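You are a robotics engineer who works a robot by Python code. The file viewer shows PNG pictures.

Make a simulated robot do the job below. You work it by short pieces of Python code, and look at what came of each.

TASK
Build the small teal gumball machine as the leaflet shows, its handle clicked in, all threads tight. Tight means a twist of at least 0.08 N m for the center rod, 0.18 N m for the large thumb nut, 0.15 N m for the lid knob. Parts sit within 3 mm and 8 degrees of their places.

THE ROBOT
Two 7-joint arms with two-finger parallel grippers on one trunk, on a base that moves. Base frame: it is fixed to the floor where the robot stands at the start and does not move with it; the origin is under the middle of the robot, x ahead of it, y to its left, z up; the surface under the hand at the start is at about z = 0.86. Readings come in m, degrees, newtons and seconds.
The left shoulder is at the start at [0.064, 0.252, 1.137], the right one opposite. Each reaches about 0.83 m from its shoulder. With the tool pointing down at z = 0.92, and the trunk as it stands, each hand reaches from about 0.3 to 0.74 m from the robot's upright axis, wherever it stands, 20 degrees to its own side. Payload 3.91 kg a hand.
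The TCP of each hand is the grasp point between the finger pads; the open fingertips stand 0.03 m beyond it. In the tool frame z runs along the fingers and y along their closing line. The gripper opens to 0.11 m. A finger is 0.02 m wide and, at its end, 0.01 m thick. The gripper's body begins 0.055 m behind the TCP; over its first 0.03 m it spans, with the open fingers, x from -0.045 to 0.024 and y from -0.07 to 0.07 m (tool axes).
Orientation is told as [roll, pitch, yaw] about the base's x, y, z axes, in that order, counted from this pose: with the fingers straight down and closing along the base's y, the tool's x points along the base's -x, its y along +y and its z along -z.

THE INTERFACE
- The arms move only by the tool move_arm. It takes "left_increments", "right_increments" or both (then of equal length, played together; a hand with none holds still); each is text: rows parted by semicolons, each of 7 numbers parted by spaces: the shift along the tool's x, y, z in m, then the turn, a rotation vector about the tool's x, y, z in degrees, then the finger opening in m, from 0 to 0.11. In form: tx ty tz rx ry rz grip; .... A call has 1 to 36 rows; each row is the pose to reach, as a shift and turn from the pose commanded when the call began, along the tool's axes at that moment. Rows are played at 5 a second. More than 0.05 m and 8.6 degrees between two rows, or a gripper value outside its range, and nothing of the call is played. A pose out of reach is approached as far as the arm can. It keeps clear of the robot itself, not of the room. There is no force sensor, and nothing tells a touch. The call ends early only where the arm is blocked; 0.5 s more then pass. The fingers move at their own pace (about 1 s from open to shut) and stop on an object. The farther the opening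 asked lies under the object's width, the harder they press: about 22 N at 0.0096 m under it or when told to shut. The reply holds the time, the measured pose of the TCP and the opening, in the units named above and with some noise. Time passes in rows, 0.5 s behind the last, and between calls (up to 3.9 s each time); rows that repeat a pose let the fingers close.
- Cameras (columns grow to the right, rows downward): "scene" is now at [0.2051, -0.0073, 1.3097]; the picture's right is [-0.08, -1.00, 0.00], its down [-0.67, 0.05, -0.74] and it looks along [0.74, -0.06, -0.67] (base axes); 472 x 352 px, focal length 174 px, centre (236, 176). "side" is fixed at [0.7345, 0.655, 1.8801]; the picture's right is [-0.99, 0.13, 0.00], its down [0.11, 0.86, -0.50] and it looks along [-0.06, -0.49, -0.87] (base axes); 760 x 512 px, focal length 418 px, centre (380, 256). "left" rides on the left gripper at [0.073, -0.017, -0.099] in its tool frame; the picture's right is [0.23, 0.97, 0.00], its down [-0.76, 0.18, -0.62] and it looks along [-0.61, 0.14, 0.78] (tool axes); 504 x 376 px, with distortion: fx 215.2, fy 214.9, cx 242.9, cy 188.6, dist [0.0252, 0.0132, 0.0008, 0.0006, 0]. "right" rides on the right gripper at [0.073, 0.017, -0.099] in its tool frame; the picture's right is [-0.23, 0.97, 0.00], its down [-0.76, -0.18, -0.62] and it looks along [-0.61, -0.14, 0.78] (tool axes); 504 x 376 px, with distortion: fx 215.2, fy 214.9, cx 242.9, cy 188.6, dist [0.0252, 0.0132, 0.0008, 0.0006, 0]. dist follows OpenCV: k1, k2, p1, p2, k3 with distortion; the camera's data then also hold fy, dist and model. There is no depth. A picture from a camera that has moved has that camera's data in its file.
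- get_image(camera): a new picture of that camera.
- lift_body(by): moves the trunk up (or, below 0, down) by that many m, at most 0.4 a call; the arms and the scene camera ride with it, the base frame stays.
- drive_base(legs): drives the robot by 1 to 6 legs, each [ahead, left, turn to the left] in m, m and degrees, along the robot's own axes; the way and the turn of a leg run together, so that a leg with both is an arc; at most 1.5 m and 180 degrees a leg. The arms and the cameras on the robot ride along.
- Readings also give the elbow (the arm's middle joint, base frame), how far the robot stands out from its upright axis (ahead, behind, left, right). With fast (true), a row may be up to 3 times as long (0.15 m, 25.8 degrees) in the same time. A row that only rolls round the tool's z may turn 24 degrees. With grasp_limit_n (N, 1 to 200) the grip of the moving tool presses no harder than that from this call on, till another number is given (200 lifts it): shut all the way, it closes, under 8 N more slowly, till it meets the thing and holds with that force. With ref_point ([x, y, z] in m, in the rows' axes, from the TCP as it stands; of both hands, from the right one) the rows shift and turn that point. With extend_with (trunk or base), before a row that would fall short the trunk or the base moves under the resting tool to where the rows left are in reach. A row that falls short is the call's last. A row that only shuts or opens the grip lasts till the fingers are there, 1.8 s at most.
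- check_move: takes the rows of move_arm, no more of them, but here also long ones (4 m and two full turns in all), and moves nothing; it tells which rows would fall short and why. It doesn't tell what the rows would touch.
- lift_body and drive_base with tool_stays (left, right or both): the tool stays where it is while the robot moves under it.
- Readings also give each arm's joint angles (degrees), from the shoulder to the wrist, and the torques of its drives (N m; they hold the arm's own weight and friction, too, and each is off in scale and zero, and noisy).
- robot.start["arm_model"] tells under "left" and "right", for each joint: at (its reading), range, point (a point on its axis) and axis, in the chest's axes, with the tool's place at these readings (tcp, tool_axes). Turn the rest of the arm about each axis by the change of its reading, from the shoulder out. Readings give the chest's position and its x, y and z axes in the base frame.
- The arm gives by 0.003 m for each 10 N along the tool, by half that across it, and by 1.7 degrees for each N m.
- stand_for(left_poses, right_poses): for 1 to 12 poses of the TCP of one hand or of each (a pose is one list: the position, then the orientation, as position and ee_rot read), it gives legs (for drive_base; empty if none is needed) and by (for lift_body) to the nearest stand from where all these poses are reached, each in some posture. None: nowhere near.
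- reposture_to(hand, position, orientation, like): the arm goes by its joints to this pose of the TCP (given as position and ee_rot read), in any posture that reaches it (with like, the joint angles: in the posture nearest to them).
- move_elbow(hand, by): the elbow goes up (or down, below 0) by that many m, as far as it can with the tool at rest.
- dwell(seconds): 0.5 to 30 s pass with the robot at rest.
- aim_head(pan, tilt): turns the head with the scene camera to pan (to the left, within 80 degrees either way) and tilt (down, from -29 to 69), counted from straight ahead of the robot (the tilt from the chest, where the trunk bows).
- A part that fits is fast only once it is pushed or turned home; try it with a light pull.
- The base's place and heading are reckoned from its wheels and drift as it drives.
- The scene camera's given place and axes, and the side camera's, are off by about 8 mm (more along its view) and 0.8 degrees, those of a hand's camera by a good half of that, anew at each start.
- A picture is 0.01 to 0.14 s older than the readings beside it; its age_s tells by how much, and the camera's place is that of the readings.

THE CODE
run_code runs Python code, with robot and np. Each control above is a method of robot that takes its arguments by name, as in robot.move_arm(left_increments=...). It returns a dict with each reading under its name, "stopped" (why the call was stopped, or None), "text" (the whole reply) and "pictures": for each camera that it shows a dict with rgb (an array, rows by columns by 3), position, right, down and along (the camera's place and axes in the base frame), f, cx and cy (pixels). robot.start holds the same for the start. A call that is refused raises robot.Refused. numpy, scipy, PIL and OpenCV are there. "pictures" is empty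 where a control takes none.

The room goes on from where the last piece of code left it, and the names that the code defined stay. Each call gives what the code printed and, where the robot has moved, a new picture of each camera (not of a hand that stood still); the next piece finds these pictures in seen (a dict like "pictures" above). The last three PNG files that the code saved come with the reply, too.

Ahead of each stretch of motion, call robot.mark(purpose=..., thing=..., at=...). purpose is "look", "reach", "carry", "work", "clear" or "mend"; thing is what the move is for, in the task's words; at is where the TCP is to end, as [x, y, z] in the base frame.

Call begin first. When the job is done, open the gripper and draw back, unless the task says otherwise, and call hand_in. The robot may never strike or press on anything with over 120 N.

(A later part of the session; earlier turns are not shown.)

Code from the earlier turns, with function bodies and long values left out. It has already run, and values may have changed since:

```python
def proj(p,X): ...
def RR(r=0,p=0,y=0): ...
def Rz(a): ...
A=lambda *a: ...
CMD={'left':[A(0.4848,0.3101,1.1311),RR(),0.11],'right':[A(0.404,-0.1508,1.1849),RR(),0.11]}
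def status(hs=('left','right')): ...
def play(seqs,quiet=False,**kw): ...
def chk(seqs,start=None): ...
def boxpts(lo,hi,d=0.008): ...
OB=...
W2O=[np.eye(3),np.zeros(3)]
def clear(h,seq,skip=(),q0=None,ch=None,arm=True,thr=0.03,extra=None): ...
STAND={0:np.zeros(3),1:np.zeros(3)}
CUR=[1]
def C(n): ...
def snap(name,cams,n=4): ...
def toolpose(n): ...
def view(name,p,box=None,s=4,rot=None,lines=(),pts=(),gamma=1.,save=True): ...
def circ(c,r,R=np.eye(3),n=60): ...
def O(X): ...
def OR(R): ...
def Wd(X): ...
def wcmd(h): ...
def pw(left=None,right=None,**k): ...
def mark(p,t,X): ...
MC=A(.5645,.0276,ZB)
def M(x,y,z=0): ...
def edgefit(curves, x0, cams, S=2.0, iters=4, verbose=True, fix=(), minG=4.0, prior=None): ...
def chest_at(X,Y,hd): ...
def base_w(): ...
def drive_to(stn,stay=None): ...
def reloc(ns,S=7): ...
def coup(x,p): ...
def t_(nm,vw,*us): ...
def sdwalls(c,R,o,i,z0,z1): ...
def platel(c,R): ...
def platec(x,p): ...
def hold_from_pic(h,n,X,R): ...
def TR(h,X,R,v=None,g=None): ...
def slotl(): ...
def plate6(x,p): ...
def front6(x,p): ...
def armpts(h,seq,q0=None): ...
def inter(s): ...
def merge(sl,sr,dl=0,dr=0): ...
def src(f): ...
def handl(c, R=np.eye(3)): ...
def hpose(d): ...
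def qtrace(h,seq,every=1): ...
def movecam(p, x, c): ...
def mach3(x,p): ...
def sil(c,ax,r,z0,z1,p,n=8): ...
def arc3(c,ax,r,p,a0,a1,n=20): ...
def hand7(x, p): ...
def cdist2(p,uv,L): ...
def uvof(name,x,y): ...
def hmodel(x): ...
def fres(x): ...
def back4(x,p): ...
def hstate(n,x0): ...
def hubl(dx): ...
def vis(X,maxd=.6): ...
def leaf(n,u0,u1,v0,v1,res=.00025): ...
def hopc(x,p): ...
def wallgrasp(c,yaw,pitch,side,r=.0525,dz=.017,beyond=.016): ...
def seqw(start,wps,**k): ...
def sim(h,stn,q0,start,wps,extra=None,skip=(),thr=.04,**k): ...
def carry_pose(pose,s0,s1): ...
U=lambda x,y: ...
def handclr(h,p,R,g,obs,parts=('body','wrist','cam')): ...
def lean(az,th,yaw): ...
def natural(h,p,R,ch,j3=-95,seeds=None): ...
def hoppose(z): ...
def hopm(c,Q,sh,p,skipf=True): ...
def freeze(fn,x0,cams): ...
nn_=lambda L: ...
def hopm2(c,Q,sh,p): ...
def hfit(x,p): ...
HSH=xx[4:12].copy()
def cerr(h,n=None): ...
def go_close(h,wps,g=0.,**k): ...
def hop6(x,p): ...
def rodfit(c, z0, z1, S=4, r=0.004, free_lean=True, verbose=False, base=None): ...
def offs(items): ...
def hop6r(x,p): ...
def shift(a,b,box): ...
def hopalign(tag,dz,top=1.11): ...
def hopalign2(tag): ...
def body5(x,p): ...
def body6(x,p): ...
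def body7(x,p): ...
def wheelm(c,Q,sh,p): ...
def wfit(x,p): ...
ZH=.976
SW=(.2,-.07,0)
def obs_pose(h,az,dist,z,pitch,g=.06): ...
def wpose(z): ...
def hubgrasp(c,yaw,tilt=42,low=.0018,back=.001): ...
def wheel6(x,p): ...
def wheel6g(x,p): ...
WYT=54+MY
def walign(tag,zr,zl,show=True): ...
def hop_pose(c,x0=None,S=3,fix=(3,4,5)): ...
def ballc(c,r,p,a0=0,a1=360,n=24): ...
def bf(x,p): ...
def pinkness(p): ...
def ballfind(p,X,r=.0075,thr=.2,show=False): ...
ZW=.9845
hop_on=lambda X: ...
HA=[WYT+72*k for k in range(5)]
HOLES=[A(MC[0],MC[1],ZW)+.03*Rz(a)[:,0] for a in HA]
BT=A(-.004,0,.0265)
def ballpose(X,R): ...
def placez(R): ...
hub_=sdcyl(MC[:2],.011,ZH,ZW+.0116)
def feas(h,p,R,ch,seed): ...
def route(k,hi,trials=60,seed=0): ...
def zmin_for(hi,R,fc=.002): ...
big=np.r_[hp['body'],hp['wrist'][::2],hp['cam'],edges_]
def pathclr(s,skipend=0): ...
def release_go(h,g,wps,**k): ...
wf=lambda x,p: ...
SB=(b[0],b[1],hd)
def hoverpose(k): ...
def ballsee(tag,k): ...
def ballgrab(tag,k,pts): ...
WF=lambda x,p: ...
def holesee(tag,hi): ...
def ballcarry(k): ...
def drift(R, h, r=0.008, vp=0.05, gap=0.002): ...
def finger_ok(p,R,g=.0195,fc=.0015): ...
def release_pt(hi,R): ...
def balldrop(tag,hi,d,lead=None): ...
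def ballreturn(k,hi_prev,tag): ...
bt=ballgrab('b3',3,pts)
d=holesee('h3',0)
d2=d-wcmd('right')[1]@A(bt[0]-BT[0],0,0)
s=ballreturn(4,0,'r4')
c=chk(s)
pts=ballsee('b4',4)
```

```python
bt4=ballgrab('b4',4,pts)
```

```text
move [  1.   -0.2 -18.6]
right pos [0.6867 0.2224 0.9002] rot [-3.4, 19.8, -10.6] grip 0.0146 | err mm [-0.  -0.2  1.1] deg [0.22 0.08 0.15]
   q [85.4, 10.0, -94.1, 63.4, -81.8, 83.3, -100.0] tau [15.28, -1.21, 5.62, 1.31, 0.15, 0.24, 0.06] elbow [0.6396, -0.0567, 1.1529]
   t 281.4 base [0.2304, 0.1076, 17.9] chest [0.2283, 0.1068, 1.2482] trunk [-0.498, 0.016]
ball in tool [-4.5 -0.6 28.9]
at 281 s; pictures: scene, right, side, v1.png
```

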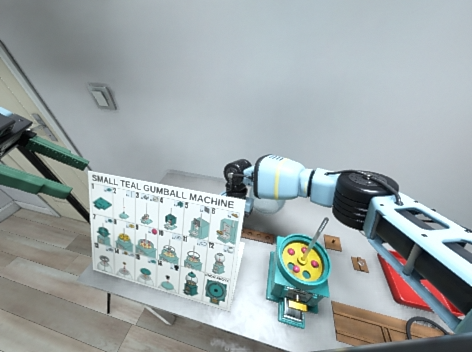

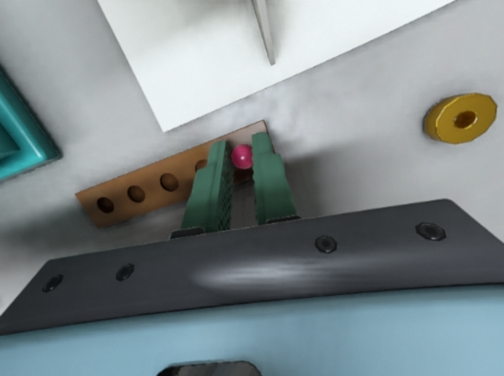

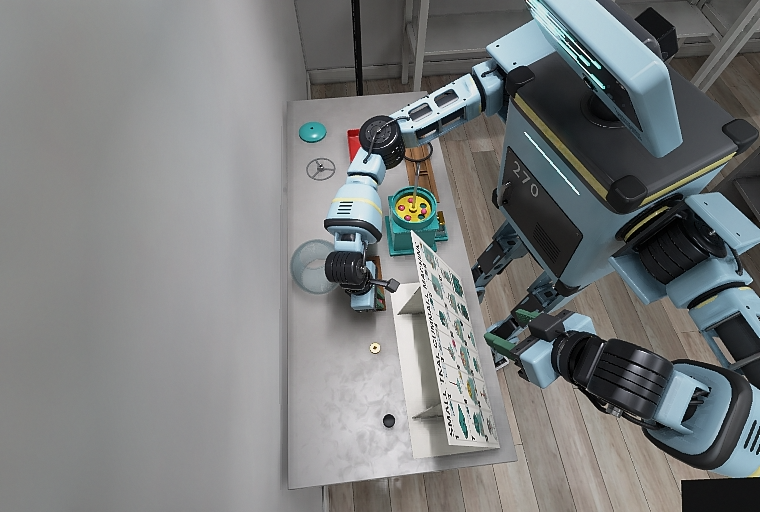

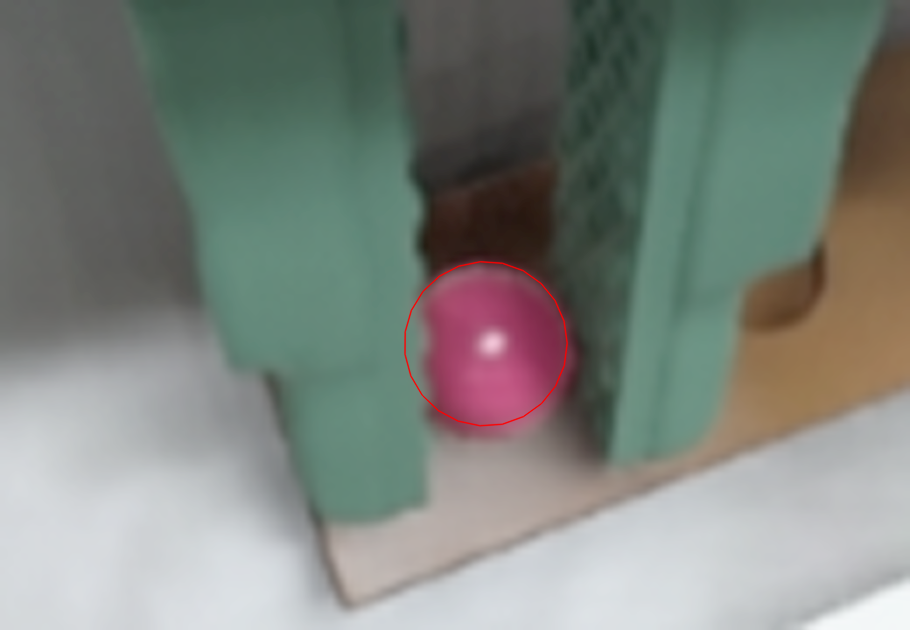

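```python
p=C('d3_right'); 
xh_=hop_pose(p,S=3); x0=np.r_[xh_[:2],xh_[2]+.0085,WYT+.4,0,0]; xw_=edgefit(freeze(WF,x0,[p]),x0,[p],S=2,fix=(2,4,5))
Xs=xw_[:3]+.028*Rz(152)[:,0]+A(0,0,.0075)
v,a,uv=ballfind(p,Xs); t=(xw_[2]+.0078-p['position'][2])/v[2]; Xs=p['position']+t*v; rs=Xs-xw_[:3]; print('stray rel mm',rs*1e3,'r',np.hypot(*rs[:2]),'ang',np.degrees(np.arctan2(rs[1],rs[0])),'rad',np.sin(a)*t)
STRAY=A(MC[0],MC[1],ZW)+rs
BT4=A(-.004,0,.0275)
for k in(1,2): dd=HOLES[k]-STRAY; print(k,np.hypot(*dd[:2]),np.degrees(np.arctan2(dd[1],dd[0])))
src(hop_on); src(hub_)
print(HSH)
for yaw in(-15,-5,5,17,30):
  for tilt in(14,18,22,26):
    R=RR(0,-tilt,yaw)
    out=[]
    for h in(.011,.014,.017,.02):
        X=HOLES[2]-.003*Rz(HA[2])[:,0]+A(0,0,h); c_=finger_ok(X-R@BT4,R); out.append(np.round(c_[0]*1e3,1))
    print(yaw,tilt,out,np.round(np.array(c_[1:])*1e3,1))
```

```text
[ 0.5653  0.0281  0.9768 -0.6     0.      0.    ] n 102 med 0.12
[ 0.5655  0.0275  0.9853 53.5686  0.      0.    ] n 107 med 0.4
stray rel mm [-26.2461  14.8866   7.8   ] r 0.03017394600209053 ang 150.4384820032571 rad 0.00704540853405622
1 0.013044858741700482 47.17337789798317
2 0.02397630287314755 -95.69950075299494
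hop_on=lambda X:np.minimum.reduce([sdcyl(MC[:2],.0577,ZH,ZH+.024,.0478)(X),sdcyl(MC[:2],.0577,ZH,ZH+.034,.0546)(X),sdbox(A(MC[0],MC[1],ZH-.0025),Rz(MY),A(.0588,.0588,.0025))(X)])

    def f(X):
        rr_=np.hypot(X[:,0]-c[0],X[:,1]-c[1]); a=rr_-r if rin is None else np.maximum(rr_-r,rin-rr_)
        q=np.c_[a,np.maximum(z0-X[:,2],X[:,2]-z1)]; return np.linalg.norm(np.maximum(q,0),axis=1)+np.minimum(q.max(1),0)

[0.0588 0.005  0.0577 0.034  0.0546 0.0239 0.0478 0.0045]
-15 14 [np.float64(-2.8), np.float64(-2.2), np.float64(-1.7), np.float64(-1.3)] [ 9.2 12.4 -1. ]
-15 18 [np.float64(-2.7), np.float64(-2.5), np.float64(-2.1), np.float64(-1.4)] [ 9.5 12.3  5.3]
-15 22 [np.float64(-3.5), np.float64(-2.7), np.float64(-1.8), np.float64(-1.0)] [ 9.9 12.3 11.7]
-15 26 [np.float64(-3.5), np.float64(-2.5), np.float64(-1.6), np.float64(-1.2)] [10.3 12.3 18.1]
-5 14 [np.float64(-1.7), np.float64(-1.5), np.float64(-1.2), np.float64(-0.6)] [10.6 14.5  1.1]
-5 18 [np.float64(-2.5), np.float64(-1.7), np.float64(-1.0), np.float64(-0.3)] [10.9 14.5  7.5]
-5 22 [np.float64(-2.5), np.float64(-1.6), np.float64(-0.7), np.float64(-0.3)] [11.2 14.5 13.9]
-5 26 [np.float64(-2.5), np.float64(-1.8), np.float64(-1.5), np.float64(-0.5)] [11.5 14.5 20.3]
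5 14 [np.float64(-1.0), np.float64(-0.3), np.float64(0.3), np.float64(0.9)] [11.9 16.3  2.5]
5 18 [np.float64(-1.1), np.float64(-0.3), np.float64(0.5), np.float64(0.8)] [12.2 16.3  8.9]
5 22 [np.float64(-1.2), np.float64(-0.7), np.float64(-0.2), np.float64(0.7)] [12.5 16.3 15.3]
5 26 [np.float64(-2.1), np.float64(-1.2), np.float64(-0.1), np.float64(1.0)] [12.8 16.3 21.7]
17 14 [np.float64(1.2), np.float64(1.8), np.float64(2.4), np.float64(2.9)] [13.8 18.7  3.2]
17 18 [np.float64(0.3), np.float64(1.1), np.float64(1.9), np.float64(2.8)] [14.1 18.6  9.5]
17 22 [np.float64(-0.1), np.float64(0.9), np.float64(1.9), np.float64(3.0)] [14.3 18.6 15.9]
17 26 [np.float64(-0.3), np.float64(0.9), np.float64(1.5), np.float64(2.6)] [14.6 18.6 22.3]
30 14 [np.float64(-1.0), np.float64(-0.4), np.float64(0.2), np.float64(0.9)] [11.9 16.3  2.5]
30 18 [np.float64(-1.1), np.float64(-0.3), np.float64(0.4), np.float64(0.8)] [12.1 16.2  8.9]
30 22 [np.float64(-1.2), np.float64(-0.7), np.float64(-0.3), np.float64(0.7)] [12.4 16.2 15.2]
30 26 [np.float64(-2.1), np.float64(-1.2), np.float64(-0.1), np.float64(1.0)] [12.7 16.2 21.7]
at 281 s; pictures: none, as the robot has not moved
```

```python
print(SW,SB)
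pc,Rc=wcmd('right'); g=CMD['right'][2]
up=(pc+A(-.005,-.02,.12),RR(0,8,12),g,.03)
s=pw(None,[(pc+A(0,0,.025),Rc,g,.015),up]); q=clear('right',[(a,b,.016) for a,b,c in s['right']],skip=('strip','table'),thr=.04)
# ride with arm
b,hd=base_w(); cur=(b[0],b[1],hd); print(cur)
qq=q
for t in np.linspace(0,1,7):
    stn=tuple(np.array(cur)*(1-t)+np.array(SW)*t); ps=carry_pose(up[:3],cur,stn)
    print(np.round(stn,3),np.round(ps[0],3),end=' '); clear('right',[(O(ps[0]),OR(ps[1]),.016)],q0=q,ch=chest_at(*stn),thr=.06)
    pl=carry_pose(wcmd('left')+(.06,),cur,stn); clear('left',[(O(pl[0]),OR(pl[1]),.06)],ch=chest_at(*stn),thr=.06)
R2=RR(0,-20,17.4); st=ps
X2=HOLES[2]-.002*Rz(HA[2])[:,0]
wp=[(A(.56,-.075,1.075),RR(0,-18,12),.016,.03),(A(X2[0],X2[1],1.03)-R2@BT4,R2,.016,.02),(X2+A(0,0,.017)-R2@BT4,R2,.016,.01)]
q2,_=sim('right',SW,q,st,wp)
```

```text
(0.2, -0.07, 0) (np.float64(0.22890264645467254), np.float64(0.11024809402074631), np.float64(18.09758589752584))
right 8 rows; near: {'cam-leaflet': (-3, 5), 'finger-leafstand': (22, 0), 'cam-leafstand': (27, 2), 'upper-rod': (35, 0), 'fore-rod': (38, 0)} q [  98.   18.  -92.   86.  -85.   89. -106.]
(np.float64(0.2289019567511461), np.float64(0.11044809283151538), np.float64(18.09758589752584))
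[ 0.229  0.11  18.098] [0.68  0.207 1.019] right 1 rows; near: {'cam-leaflet': (-1, 0), 'body-leaflet': (50, 0), 'wrist-leaflet': (50, 0)} q [  98.   19.  -92.   86.  -85.   89. -106.]
left 1 rows; near: {} q [126.  76. -91. 121. 130. -71. -34.]
[ 0.224  0.08  15.081] [0.679 0.153 1.019] right 1 rows; near: {'cam-leaflet': (-1, 0), 'wrist-leaflet': (53, 0), 'body-leaflet': (53, 0), 'finger-mbody': (55, 0)} q [  98.   18.  -92.   86.  -85.   89. -106.]
left 1 rows; near: {} q [126.  76. -91. 121. 130. -71. -34.]
[ 0.219  0.05  12.065] [0.678 0.099 1.019] right 1 rows; near: {'cam-leaflet': (42, 0), 'finger-hopper': (43, 0), 'finger-mbody': (46, 0), 'body-leaflet': (56, 0)} q [  98.   18.  -92.   86.  -85.   89. -106.]
left 1 rows; near: {} q [126.  76. -91. 121. 130. -71. -34.]
[0.214 0.02  9.049] [0.675 0.045 1.019] right 1 rows; near: {'cam-rod': (24, 0), 'finger-hopper': (39, 0), 'finger-mbody': (44, 0), 'finger-wheel': (51, 0)} q [  98.   18.  -92.   86.  -85.   89. -106.]
left 1 rows; near: {} q [126.  76. -91. 121. 130. -71. -34.]
[ 0.21  -0.01   6.033] [ 0.671 -0.01   1.019] right 1 rows; near: {'cam-rod': (16, 0), 'finger-hopper': (36, 0), 'finger-mbody': (42, 0), 'finger-wheel': (48, 0)} q [  98.   18.  -92.   86.  -85.   89. -106.]
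left 1 rows; near: {} q [126.  76. -91. 121. 130. -71. -34.]
[ 0.205 -0.04   3.016] [ 0.665 -0.064  1.019] right 1 rows; near: {'finger-hopper': (35, 0), 'finger-mbody': (38, 0), 'cam-rod': (50, 0)} q [  98.   18.  -92.   86.  -85.   89. -106.]
left 1 rows; near: {} q [126.  76. -91. 120. 130. -71. -34.]
[ 0.2  -0.07  0.  ] [ 0.659 -0.118  1.019] right 1 rows; near: {} q [  98.   18.  -92.   86.  -85.   89. -106.]
left 1 rows; near: {} q [126.  76. -91. 120. 130. -71. -34.]
right 15 rows; near: {'finger-hopper': (1, 14), 'finger-wheel': (10, 14), 'body-rod': (10, 8), 'finger-rod': (16, 9), 'finger-mbody': (24, 14), 'finger-guide': (27, 14), 'wrist-rod': (37, 12)} q [ 103.    1.  -98.  113. -112.   84.  -83.]
     elbow [ 0.55 -0.3   1.25]
at 281 s; pictures: none, as the robot has not moved
```

```python
up=(pc+A(.02,-.045,.11),RR(0,20,-5),g,.03)
sL=pw(None,[(pc+A(0,0,.025),Rc,g,.015),up]); q=clear('right',[(a,b,.016) for a,b,c in sL['right']],skip=('strip','table'),thr=.04)
for t in np.linspace(0,1,9):
    stn=tuple(np.array(cur)*(1-t)+np.array(SW)*t); ps=carry_pose(up[:3],cur,stn)
    print(np.round(ps[0],3),end=' '); clear('right',[(O(ps[0]),OR(ps[1]),.016)],q0=q,ch=chest_at(*stn),thr=.06)
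wp=[(A(.60,-.115,1.07),RR(0,-2,-5),.016,.035),(A(.53,-.05,1.07),RR(0,-19,12),.016,.03),(A(X2[0],X2[1],1.03)-R2@BT4,R2,.016,.02),(X2+A(0,0,.017)-R2@BT4,R2,.016,.01)]
q2,_=sim('right',SW,q,ps,wp)
print(chk(sL))
```

```text
right 7 rows; near: {'finger-leafstand': (23, 0), 'cam-leafstand': (29, 0), 'cam-leaflet': (33, 4), 'upper-rod': (35, 0), 'fore-rod': (38, 0)} q [  94.   21.  -89.   76.  -76.   91. -101.]
[0.705 0.182 1.009] right 1 rows; near: {'cam-leaflet': (37, 0)} q [  94.   22.  -89.   77.  -76.   91. -102.]
[0.704 0.141 1.009] right 1 rows; near: {'cam-leaflet': (38, 0)} q [  94.   22.  -89.   77.  -76.   91. -102.]
[0.702 0.099 1.009] right 1 rows; near: {'finger-hopper': (56, 0), 'cam-leaflet': (56, 0)} q [  94.   22.  -89.   77.  -76.   91. -102.]
[0.699 0.058 1.009] right 1 rows; near: {'finger-hopper': (53, 0), 'finger-mbody': (58, 0)} q [  94.   22.  -89.   77.  -76.   91. -102.]
[0.696 0.016 1.009] right 1 rows; near: {'finger-hopper': (49, 0), 'finger-mbody': (54, 0)} q [  94.   21.  -89.   77.  -76.   91. -102.]
[ 0.692 -0.025  1.009] right 1 rows; near: {'finger-hopper': (46, 0), 'finger-mbody': (50, 0)} q [  94.   21.  -89.   77.  -76.   91. -102.]
[ 0.687 -0.067  1.009] right 1 rows; near: {'finger-mbody': (47, 0), 'finger-hopper': (53, 0)} q [  94.   21.  -89.   77.  -76.   91. -102.]
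[ 0.681 -0.108  1.009] right 1 rows; near: {'finger-mbody': (58, 0)} q [  94.   21.  -89.   77.  -76.   91. -102.]
[ 0.675 -0.15   1.009] right 1 rows; near: {} q [  94.   21.  -89.   77.  -76.   91. -102.]
right 16 rows; near: {'finger-hopper': (1, 15), 'finger-wheel': (10, 15), 'body-rod': (14, 13), 'finger-rod': (18, 13), 'finger-mbody': (24, 15), 'finger-guide': (27, 15), 'wrist-rod': (37, 13)} q [ 103.    1.  -98.  113. -112.   84.  -83.]
     elbow [ 0.55 -0.3   1.25]
every row is in reach
at 281 s; pictures: scene, side
```

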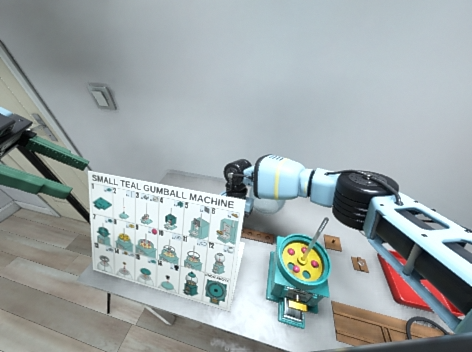

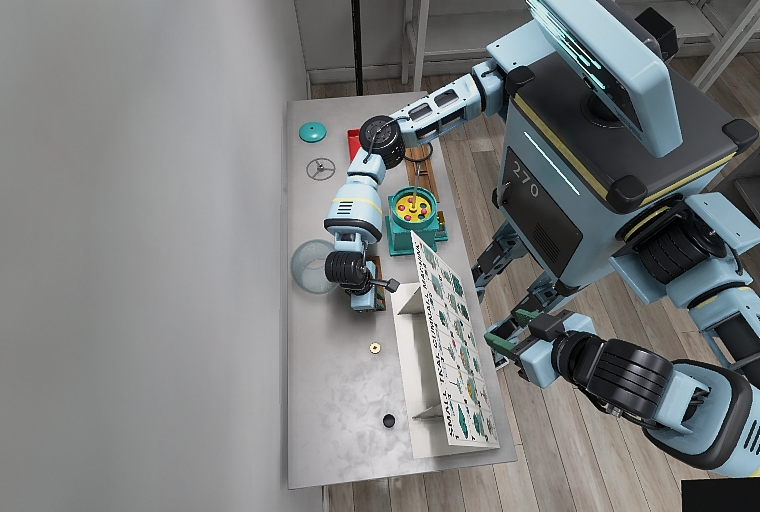

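```python
mark('carry','gumball 5',X2+A(0,0,.017)-R2@BT4)
play(sL)
r=drive_to(SW); print(r['stopped']); status()
snap('m0',['scene','left','right'],n=4)
```

```text
right pos [0.7059 0.1773 1.0081] rot [-0.1, 20.1, -5.2] grip 0.0146 | err mm [-0.7 -0.3 -1. ] deg [-0.08  0.11  0.03]
   q [94.8, 20.8, -90.2, 76.4, -75.5, 90.3, -101.7] tau [18.63, -0.97, 8.07, 0.63, 0.23, 0.03, -0.01] elbow [0.6574, -0.1145, 1.2104]
   t 283.2 base [0.2304, 0.1076, 17.9] chest [0.2283, 0.1067, 1.2482] trunk [-0.498, 0.016]
drive None
left pos [0.5571 0.1804 1.2454] rot [0.1, -41.9, -80.1] grip 0.0592 | err mm [0. 0. 0.] deg [0. 0. 0.]
   q [126.1, 76.4, -91.1, 120.7, 130.3, -71.2, -34.0] tau [10.83, -5.0, 6.1, -2.09, 0.27, 0.5, -0.12] elbow [0.3141, 0.4998, 1.2892]
right pos [ 0.6757 -0.15    1.0086] rot [-0.3, 20.1, -22.9] grip 0.0146 | err mm [0. 0. 0.] deg [0. 0. 0.]
   q [94.8, 20.7, -90.3, 76.1, -75.5, 90.4, -101.8] tau [18.26, -0.36, 8.41, 1.16, 0.33, -0.14, 0.03] elbow [0.5406, -0.4129, 1.2102]
   t 285.7 base [0.1991, -0.0713, 0.4] chest [0.1978, -0.0702, 1.2494] trunk [-0.498, 0.016]
None
left pos [0.5571 0.1804 1.2454] rot [0.1, -41.9, -80.1] grip 0.0592 | err mm [0. 0. 0.] deg [0. 0. 0.]
   q [126.1, 76.4, -91.1, 120.7, 130.3, -71.2, -34.0] tau [10.83, -5.0, 6.1, -2.09, 0.27, 0.5, -0.12] elbow [0.3141, 0.4998, 1.2892]
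right pos [ 0.6757 -0.15    1.0086] rot [-0.3, 20.1, -22.9] grip 0.0146 | err mm [0. 0. 0.] deg [0. 0. 0.]
   q [94.8, 20.7, -90.3, 76.1, -75.5, 90.4, -101.8] tau [18.26, -0.36, 8.41, 1.16, 0.33, -0.14, 0.03] elbow [0.5406, -0.4129, 1.2102]
   t 285.7 base [0.1991, -0.0713, 0.4] chest [0.1978, -0.0702, 1.2494] trunk [-0.498, 0.016]
at 286 s; pictures: scene, right, left, side
```

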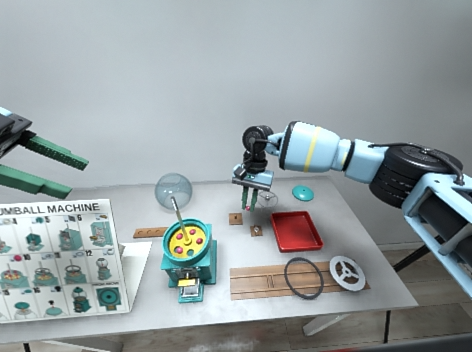

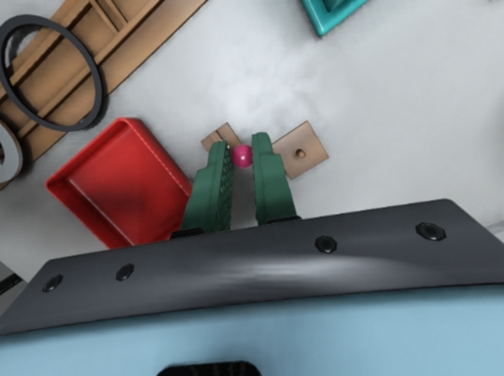

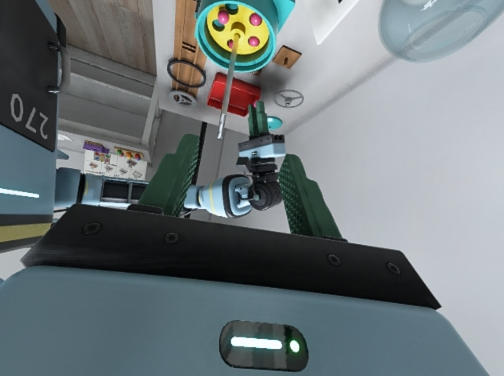

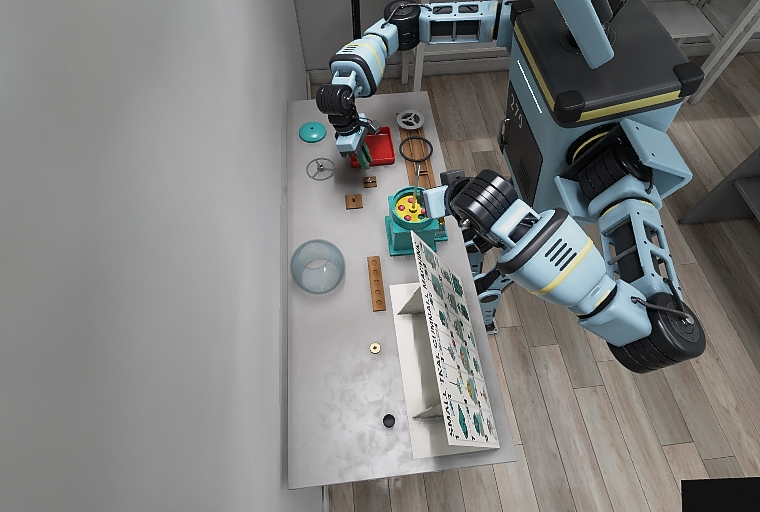

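```python
import inspect
print(CUR, {k:np.round(v,4) for k,v in STAND.items()})
reloc(['m0_scene','m0_right','m0_left'])
print({k:np.round(v,4) for k,v in STAND.items()}); print(base_w())
status()
xl=hop_pose(C('m0_left'),S=4)
xs=hop_pose(C('m0_scene'),S=3)
```

```text
[7] {0: array([0., 0., 0.]), 1: array([0.0012, 0.0002, 0.0013]), 2: array([ 0.0016,  0.0032, -0.0002]), 3: array([ 0.0017, -0.0003,  0.0012]), 4: array([-0.0005,  0.0017, -0.0016]), 5: array([-0.0032,  0.0011,  0.0007]), 6: array([-0.0012,  0.004 ,  0.0034]), 7: array([-0.0012,  0.004 ,  0.0034])}
stand 7 [0.3 2.6] 0.04 +- [0.5 0.5]
{'m0_scene': (32, 0.13), 'm0_left': (3, 0.66), 'm0_right': (2, 0.61)}
outl []
{0: array([0., 0., 0.]), 1: array([0.0012, 0.0002, 0.0013]), 2: array([ 0.0016,  0.0032, -0.0002]), 3: array([ 0.0017, -0.0003,  0.0012]), 4: array([-0.0005,  0.0017, -0.0016]), 5: array([-0.0032,  0.0011,  0.0007]), 6: array([-0.0012,  0.004 ,  0.0034]), 7: array([0.0003, 0.0026, 0.0008])}
(array([ 0.1994, -0.069 ,  0.    ]), np.float64(0.4433627432122287))
left pos [0.5571 0.1804 1.2454] rot [0.1, -41.9, -80.1] grip 0.0592 | err mm [0. 0. 0.] deg [0. 0. 0.]
   q [126.1, 76.4, -91.1, 120.7, 130.3, -71.2, -34.0] tau [10.83, -5.0, 6.1, -2.09, 0.27, 0.5, -0.12] elbow [0.3141, 0.4998, 1.2892]
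right pos [ 0.6757 -0.15    1.0086] rot [-0.3, 20.1, -22.9] grip 0.0146 | err mm [0. 0. 0.] deg [0. 0. 0.]
   q [94.8, 20.7, -90.3, 76.1, -75.5, 90.4, -101.8] tau [18.26, -0.36, 8.41, 1.16, 0.33, -0.14, 0.03] elbow [0.5406, -0.4129, 1.2102]
   t 285.7 base [0.1991, -0.0713, 0.4] chest [0.1978, -0.0702, 1.2494] trunk [-0.498, 0.016]
[ 0.5655  0.0287  0.9761 -0.6     0.      0.    ] n 116 med 0.08
[ 0.5653  0.0285  0.9763 -0.6     0.      0.    ] n 180 med 0.18
at 286 s; pictures: none, as the robot has not moved
```

```python
g=CMD['right'][2]; R2=RR(0,-19,17.4)
wp=[(A(.60,-.115,1.07),RR(0,-2,-5),g,.035),(A(.53,-.05,1.07),RR(0,-19,12),g,.03),(A(X2[0],X2[1],1.028)-R2@BT4,R2,g,.02)]
s=pw(None,wp,w=7.5); clear('right',[(a,b,.016) for a,b,c in s['right']],thr=.04); c=chk(s); print(c); assert 'every row' in c
play(s)
snap('h4',['right','left','scene'],n=6)
p=C('h4_right'); pt,Rt=toolpose('h4_right'); Xb=pt+Rt@BT4
view('v1',p,(130,20,370,240),s=5,rot=True,lines=[ballc(Xb,.008,p)]+[circ(h_,.0095) for h_ in HOLES])
p=C('h4_left'); u=proj(p,M(0,0,.11)); view('v2',p,(u[0]-70,0,u[0]+70,u[1]+60),s=7,rot=True,lines=[ballc(Xb,.008,p)]+[circ(h_,.0095) for h_ in HOLES])
```

```text
right 13 rows; near: {'body-rod': (12, 12), 'finger-hopper': (14, 11), 'finger-rod': (19, 11), 'finger-wheel': (34, 12), 'wrist-rod': (37, 12)} q [ 106.    1.  -96.  113. -107.   84.  -84.]
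every row is in reach
right pos [0.5265 0.0146 1.0528] rot [0.1, -18.8, 17.1] grip 0.0146 | err mm [0.6 1.4 0.1] deg [ 0.03  0.22 -0.22]
   q [105.2, 1.3, -95.5, 112.9, -107.3, 85.1, -83.7] tau [13.79, 0.52, 8.86, -0.17, -0.29, -0.2, 0.01] elbow [0.5505, -0.2987, 1.2647]
   t 288.8 base [0.199, -0.0714, 0.4] chest [0.1977, -0.0697, 1.2494] trunk [-0.498, 0.016]
at 289 s; pictures: scene, right, side, v1.png, v2.png
```

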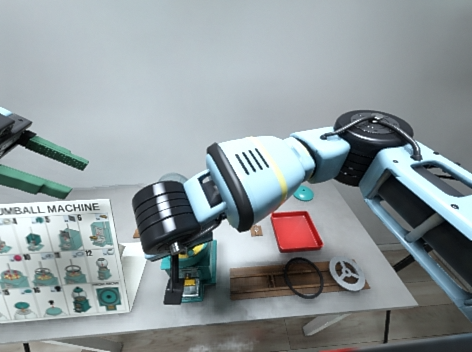

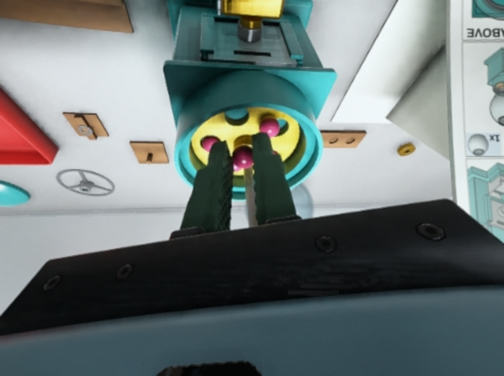

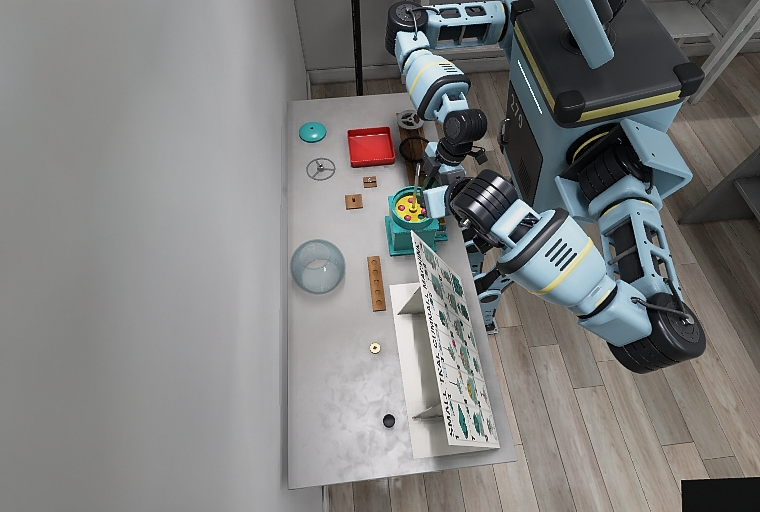

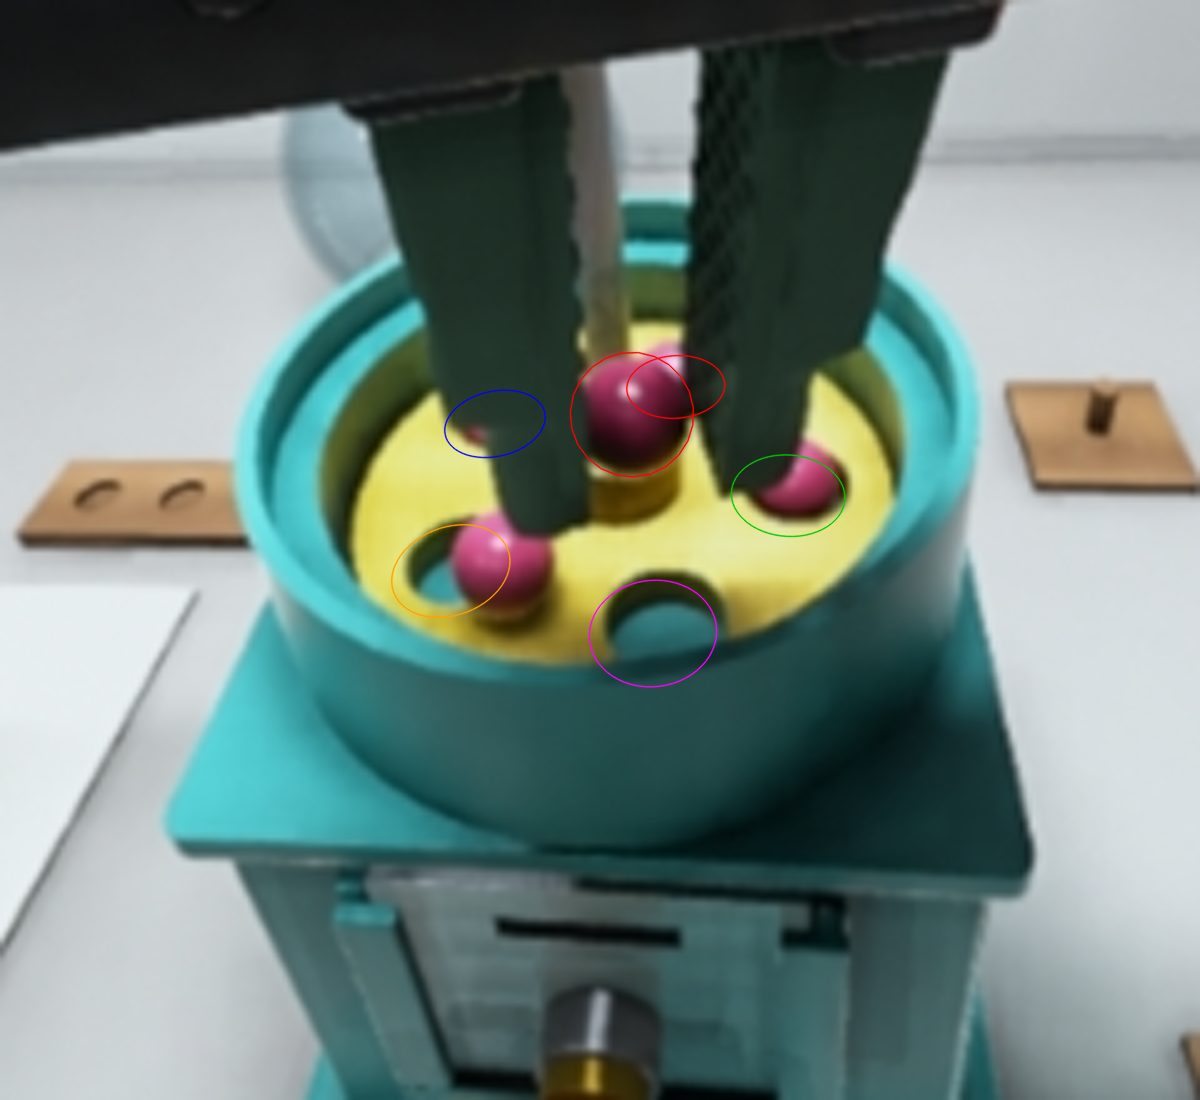

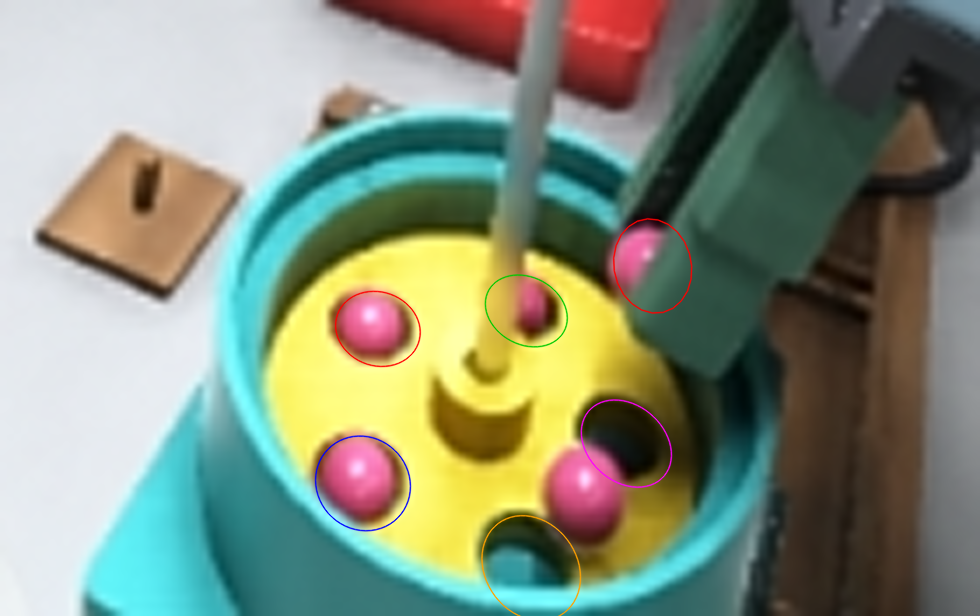

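```python
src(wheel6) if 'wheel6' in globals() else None
res={}
for n in('h4_right','h4_left'):
    p=C(n); xh_=hop_pose(p,S=3); x0=np.r_[xh_[:2],xh_[2]+.0085,WYT+.4,0,0]
    xw_=edgefit(freeze(WF,x0,[p]),x0,[p],S=2,fix=(2,4,5)); res[n]=(xh_,xw_)
    Xs=xw_[:3]+(STRAY-A(MC[0],MC[1],ZW)); v,a,uv=ballfind(p,Xs); t=(xw_[2]+.0078-p['position'][2])/v[2]; Xs=p['position']+t*v; print('stray rel',(Xs-xw_[:3])*1e3)
pt,Rt=toolpose('h4_right'); Xb=pt+Rt@BT4; xh_,xw_=res['h4_right']
H=xw_[:3]+.03*Rz(xw_[3]+144)[:,0]; dH=H-Xb; print('hole-ball',dH*1e3)
H_=xh_[:3]+A(0,0,.0085)+.03*Rz(HA[2])[:,0]; print('hole(hopper)-ball',(H_-Xb)*1e3)
p=C('h4_right'); view('v1',p,(160,60,340,210),s=6,rot=True,lines=[ballc(Xb,.008,p)]+nn_(WF(xw_,p)),gamma=.7)
```

```text
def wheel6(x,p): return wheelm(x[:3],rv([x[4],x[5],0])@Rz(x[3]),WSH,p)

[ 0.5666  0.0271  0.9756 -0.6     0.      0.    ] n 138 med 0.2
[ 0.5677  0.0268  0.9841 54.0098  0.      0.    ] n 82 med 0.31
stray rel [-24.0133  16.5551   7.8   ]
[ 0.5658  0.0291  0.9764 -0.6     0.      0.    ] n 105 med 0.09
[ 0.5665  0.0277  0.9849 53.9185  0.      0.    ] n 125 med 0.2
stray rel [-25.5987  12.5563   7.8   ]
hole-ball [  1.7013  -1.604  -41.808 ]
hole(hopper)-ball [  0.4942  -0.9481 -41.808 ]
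at 289 s; pictures: v1.png
```

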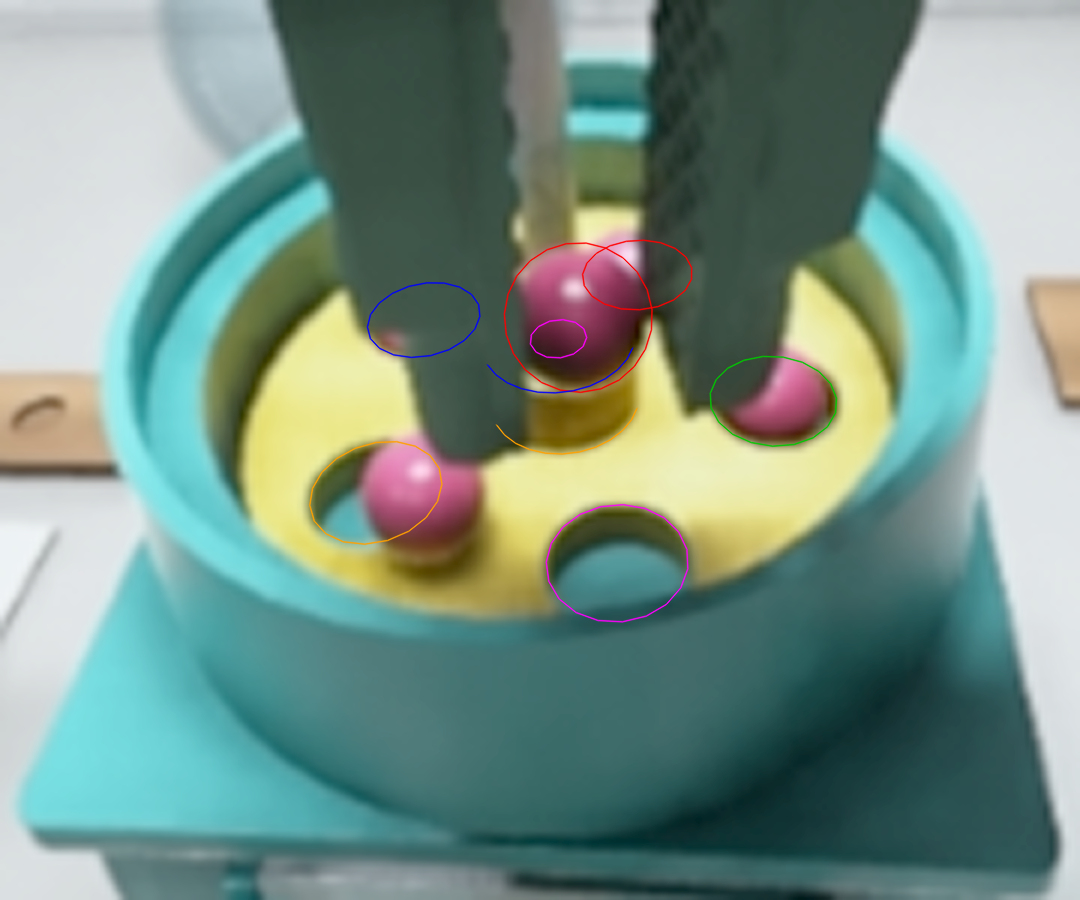

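```python
pc,Rc=wcmd('right'); dd=(H_-Xb)-.0012*Rz(HA[2])[:,0]+A(0,0,.0185); print(dd*1e3)
go_close('right',[(pc+A(dd[0],dd[1],dd[2]*.5),Rc,None,.007),(pc+dd,Rc,None,.006)],g=.019)
snap('d4',['right','left'],n=5)
p=C('d4_right'); view('v1',p,(130,20,370,240),s=5,rot=True,gamma=.8)
p=C('d4_left'); u=proj(p,M(0,0,.11)); view('v2',p,(u[0]-70,0,u[0]+70,u[1]+60),s=7,rot=True)
```

```text
[  1.6393  -0.5892 -23.308 ]
right pos [0.5279 0.013  1.0296] rot [0.1, -18.8, 17.0] grip 0.0186 | err mm [0.4 0.4 0.2] deg [ 0.03  0.22 -0.32]
   q [103.2, 1.2, -98.1, 112.6, -110.2, 83.5, -83.3] tau [13.4, -0.2, 8.57, 0.42, -0.37, -0.1, 0.01] elbow [0.5552, -0.3002, 1.2524]
   t 290.6 base [0.199, -0.0714, 0.4] chest [0.1978, -0.0698, 1.2494] trunk [-0.498, 0.016]
at 291 s; pictures: scene, right, side, v1.png, v2.png
```

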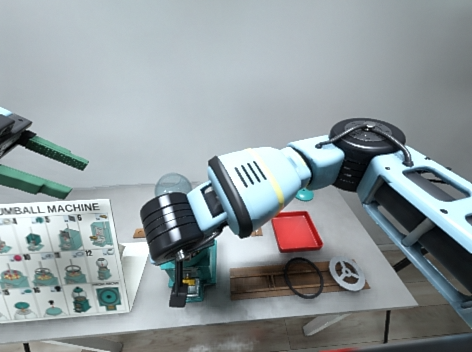

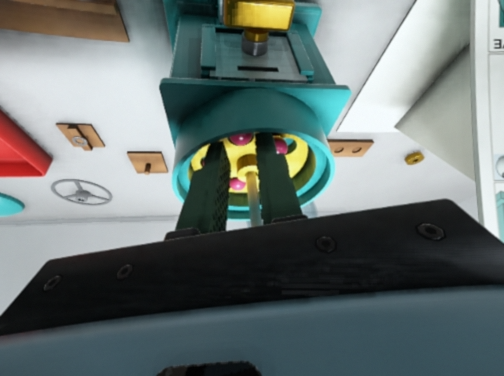

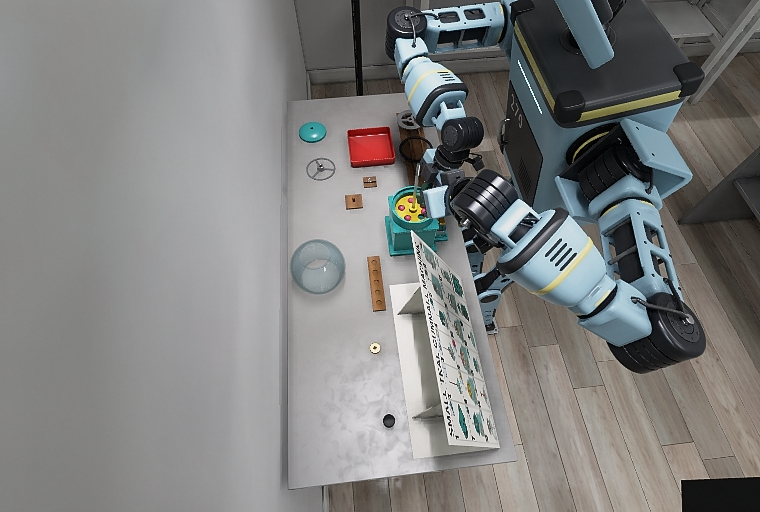

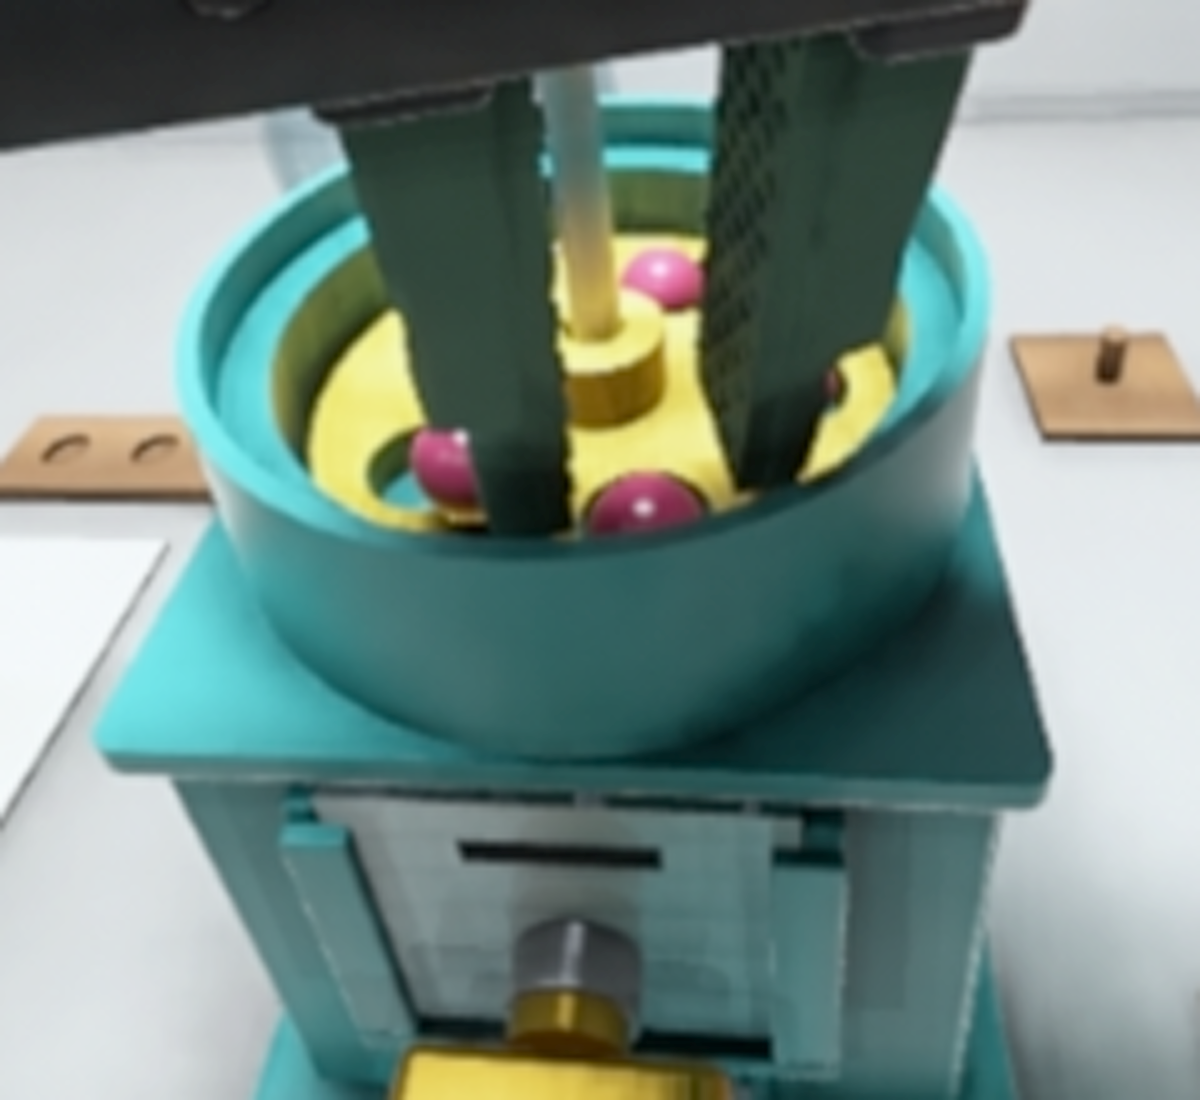

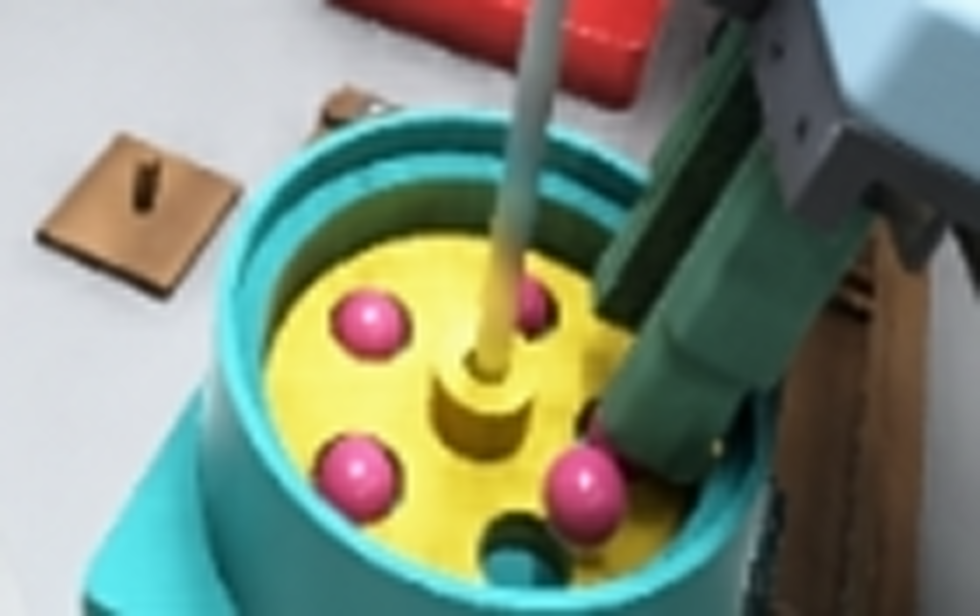

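```python
ZW2=.9857; SB_=A(MC[0]-.0258,MC[1]+.0147,ZW2+.0079); B2=A(HOLES[2][0],HOLES[2][1],ZH+.0079); H1=HOLES[1]
def fpts(g):
    F=np.r_[boxpts(A(-.01,g/2,0.0),A(.01,g/2+.01,.03),.0015),boxpts(A(-.01,g/2,-.055),A(.01,g/2+.016,0.0),.004)]; return np.r_[F,F*A(1,-1,1)]
out=[]
for yaw in(-15,-22,-30,-38):
  for tilt in(20,24):
    for xc in(0,.003,.006):
      for low in(.006,.0075):
        R=RR(0,-tilt,yaw); n=R[:,1]; u=Rz(yaw)[:,0]
        def pose(push):
            cp=SB_+n*(push-.0079)  # contact point on outer face
            lowpt=cp-u*(.01-xc)*np.cos(np.radians(tilt)); lowpt[2]=ZW2+low
            return lowpt-R@A(.01,.0105,.03)
        cl=[]
        for push in(-.002,.008):
            p_=pose(push); F=fpts(.001)@R.T+p_; B=big@R.T+p_
            cl.append([hop_on(F).min(),np.linalg.norm(F-B2,axis=1).min()-.008,OB['rod'](B).min(),hub_(F).min()])
        F=fpts(.001)@R.T+pose(0); j=np.linalg.norm(F-SB_,axis=1).argmin(); nn=(SB_-F[j]); 
        out.append((yaw,tilt,xc,low,np.round(np.min(cl,0)*1e3,1),np.round(nn*1e3,1)))
for o in out:
    if o[4][:2].min()>1 and o[4][2]>7: print(o)
```

```text
(-15, 20, 0.003, 0.006, array([2.9, 2.8, 8.7, 6. ]), array([ 1.9,  7.7, -0.5]))
(-15, 20, 0.003, 0.0075, array([3.3, 4.2, 8.7, 6.8]), array([ 3.2,  7.3, -1.6]))
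(-15, 24, 0.003, 0.006, array([ 2.4,  3.1, 15.5,  6.9]), array([ 1.9,  7.7, -1. ]))
(-15, 24, 0.003, 0.0075, array([ 2.9,  4.5, 15.5,  7.9]), array([ 3.2,  7.3, -1.9]))
(-15, 24, 0.006, 0.006, array([ 4.5,  2. , 12.7,  4.9]), array([1.8, 7.7, 0.2]))
(-15, 24, 0.006, 0.0075, array([ 5. ,  3.4, 12.7,  6.1]), array([ 3.1,  7.4, -0.8]))
(-22, 24, 0.006, 0.006, array([ 2.2,  3.2, 13.4,  5.3]), array([2.7, 7.4, 0.2]))
(-22, 24, 0.006, 0.0075, array([ 2.7,  4.5, 13.4,  6.5]), array([ 3.9,  6.9, -0.8]))
at 291 s; pictures: none, as the robot has not moved
```

```python
yaw,tilt,xc,low=-20,23,.006,.0065
R=RR(0,-tilt,yaw); n=R[:,1]; u=Rz(yaw)[:,0]
def pose(push):
    cp=SB_+n*(push-.0079); lowpt=cp-u*(.01-xc)*np.cos(np.radians(tilt)); lowpt[2]=ZW2+low
    return lowpt-R@A(.01,.0105,.03)
# offset between commanded and true, from the last picture
pt,Rt=toolpose('d4_right'); xh_=hop_pose(C('d4_right'),S=3); pc,Rc=wcmd('right'); off=(pc-pt)+(xh_[:3]-A(MC[0],MC[1],ZH)); print('off',off*1e3)
off=np.r_[off[:2],0]
wp=[(pc+A(0.0005,-.001,0),Rc,.001,.01),(pose(-.003)+off+A(0,0,.002),R,.001,.01),(pose(-.001)+off,R,.001,.004),(pose(.008)+off+u*.001,R,.001,.004)]
s=pw(None,wp,w=7.5)
for p_,R_,g_ in s['right']:
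    p_,R_=Wd(p_),W2O[0].T@R_
    F=fpts(g_)@R_.T+p_-off; B=big@R_.T+p_-off
    print(np.round(g_,4),np.round(np.array([hop_on(F).min(),np.linalg.norm(F-B2,axis=1).min()-.008,np.linalg.norm(F-SB_,axis=1).min()-.0079,OB['rod'](B).min(),hub_(F).min()])*1e3,1))
clear('right',s['right'],thr=.03); print(chk(s))
```

```text
[ 0.5657  0.0281  0.9773 -0.6     0.      0.    ] n 136 med 0.21
off [1.8297 0.1745 1.612 ]
0.0128 [ 2.6  9.4  4.5 12.5 14. ]
0.005 [ 3.7  8.2  6.9 12.4 13. ]
0.001 [ 4.2  7.4  8.  12.4 11.9]
0.001 [ 4.1  6.6  7.  12.3 10.6]
0.001 [ 3.8  5.9  5.8 12.1  9.3]
0.001 [ 3.5  5.4  4.5 11.8  8.2]
0.001 [ 3.7  4.4  2.4 11.6  6.9]
0.001 [ 4.8  3.5 -0.6 11.3  5.5]
0.001 [ 6.6  3.  -4.2 11.   4.9]
0.001 [ 8.   2.9 -6.9 10.7  4.7]
0.001 [ 8.5  3.1 -7.6 10.5  4.7]
right 11 rows; near: {'finger-wheel': (4, 10), 'finger-hopper': (4, 0), 'finger-rod': (8, 10), 'body-rod': (9, 10), 'finger-mbody': (25, 7), 'finger-guide': (30, 7)} q [ 101.   -9.  -98.  101. -109.   97.  -49.]
every row is in reach
at 291 s; pictures: scene, side
```

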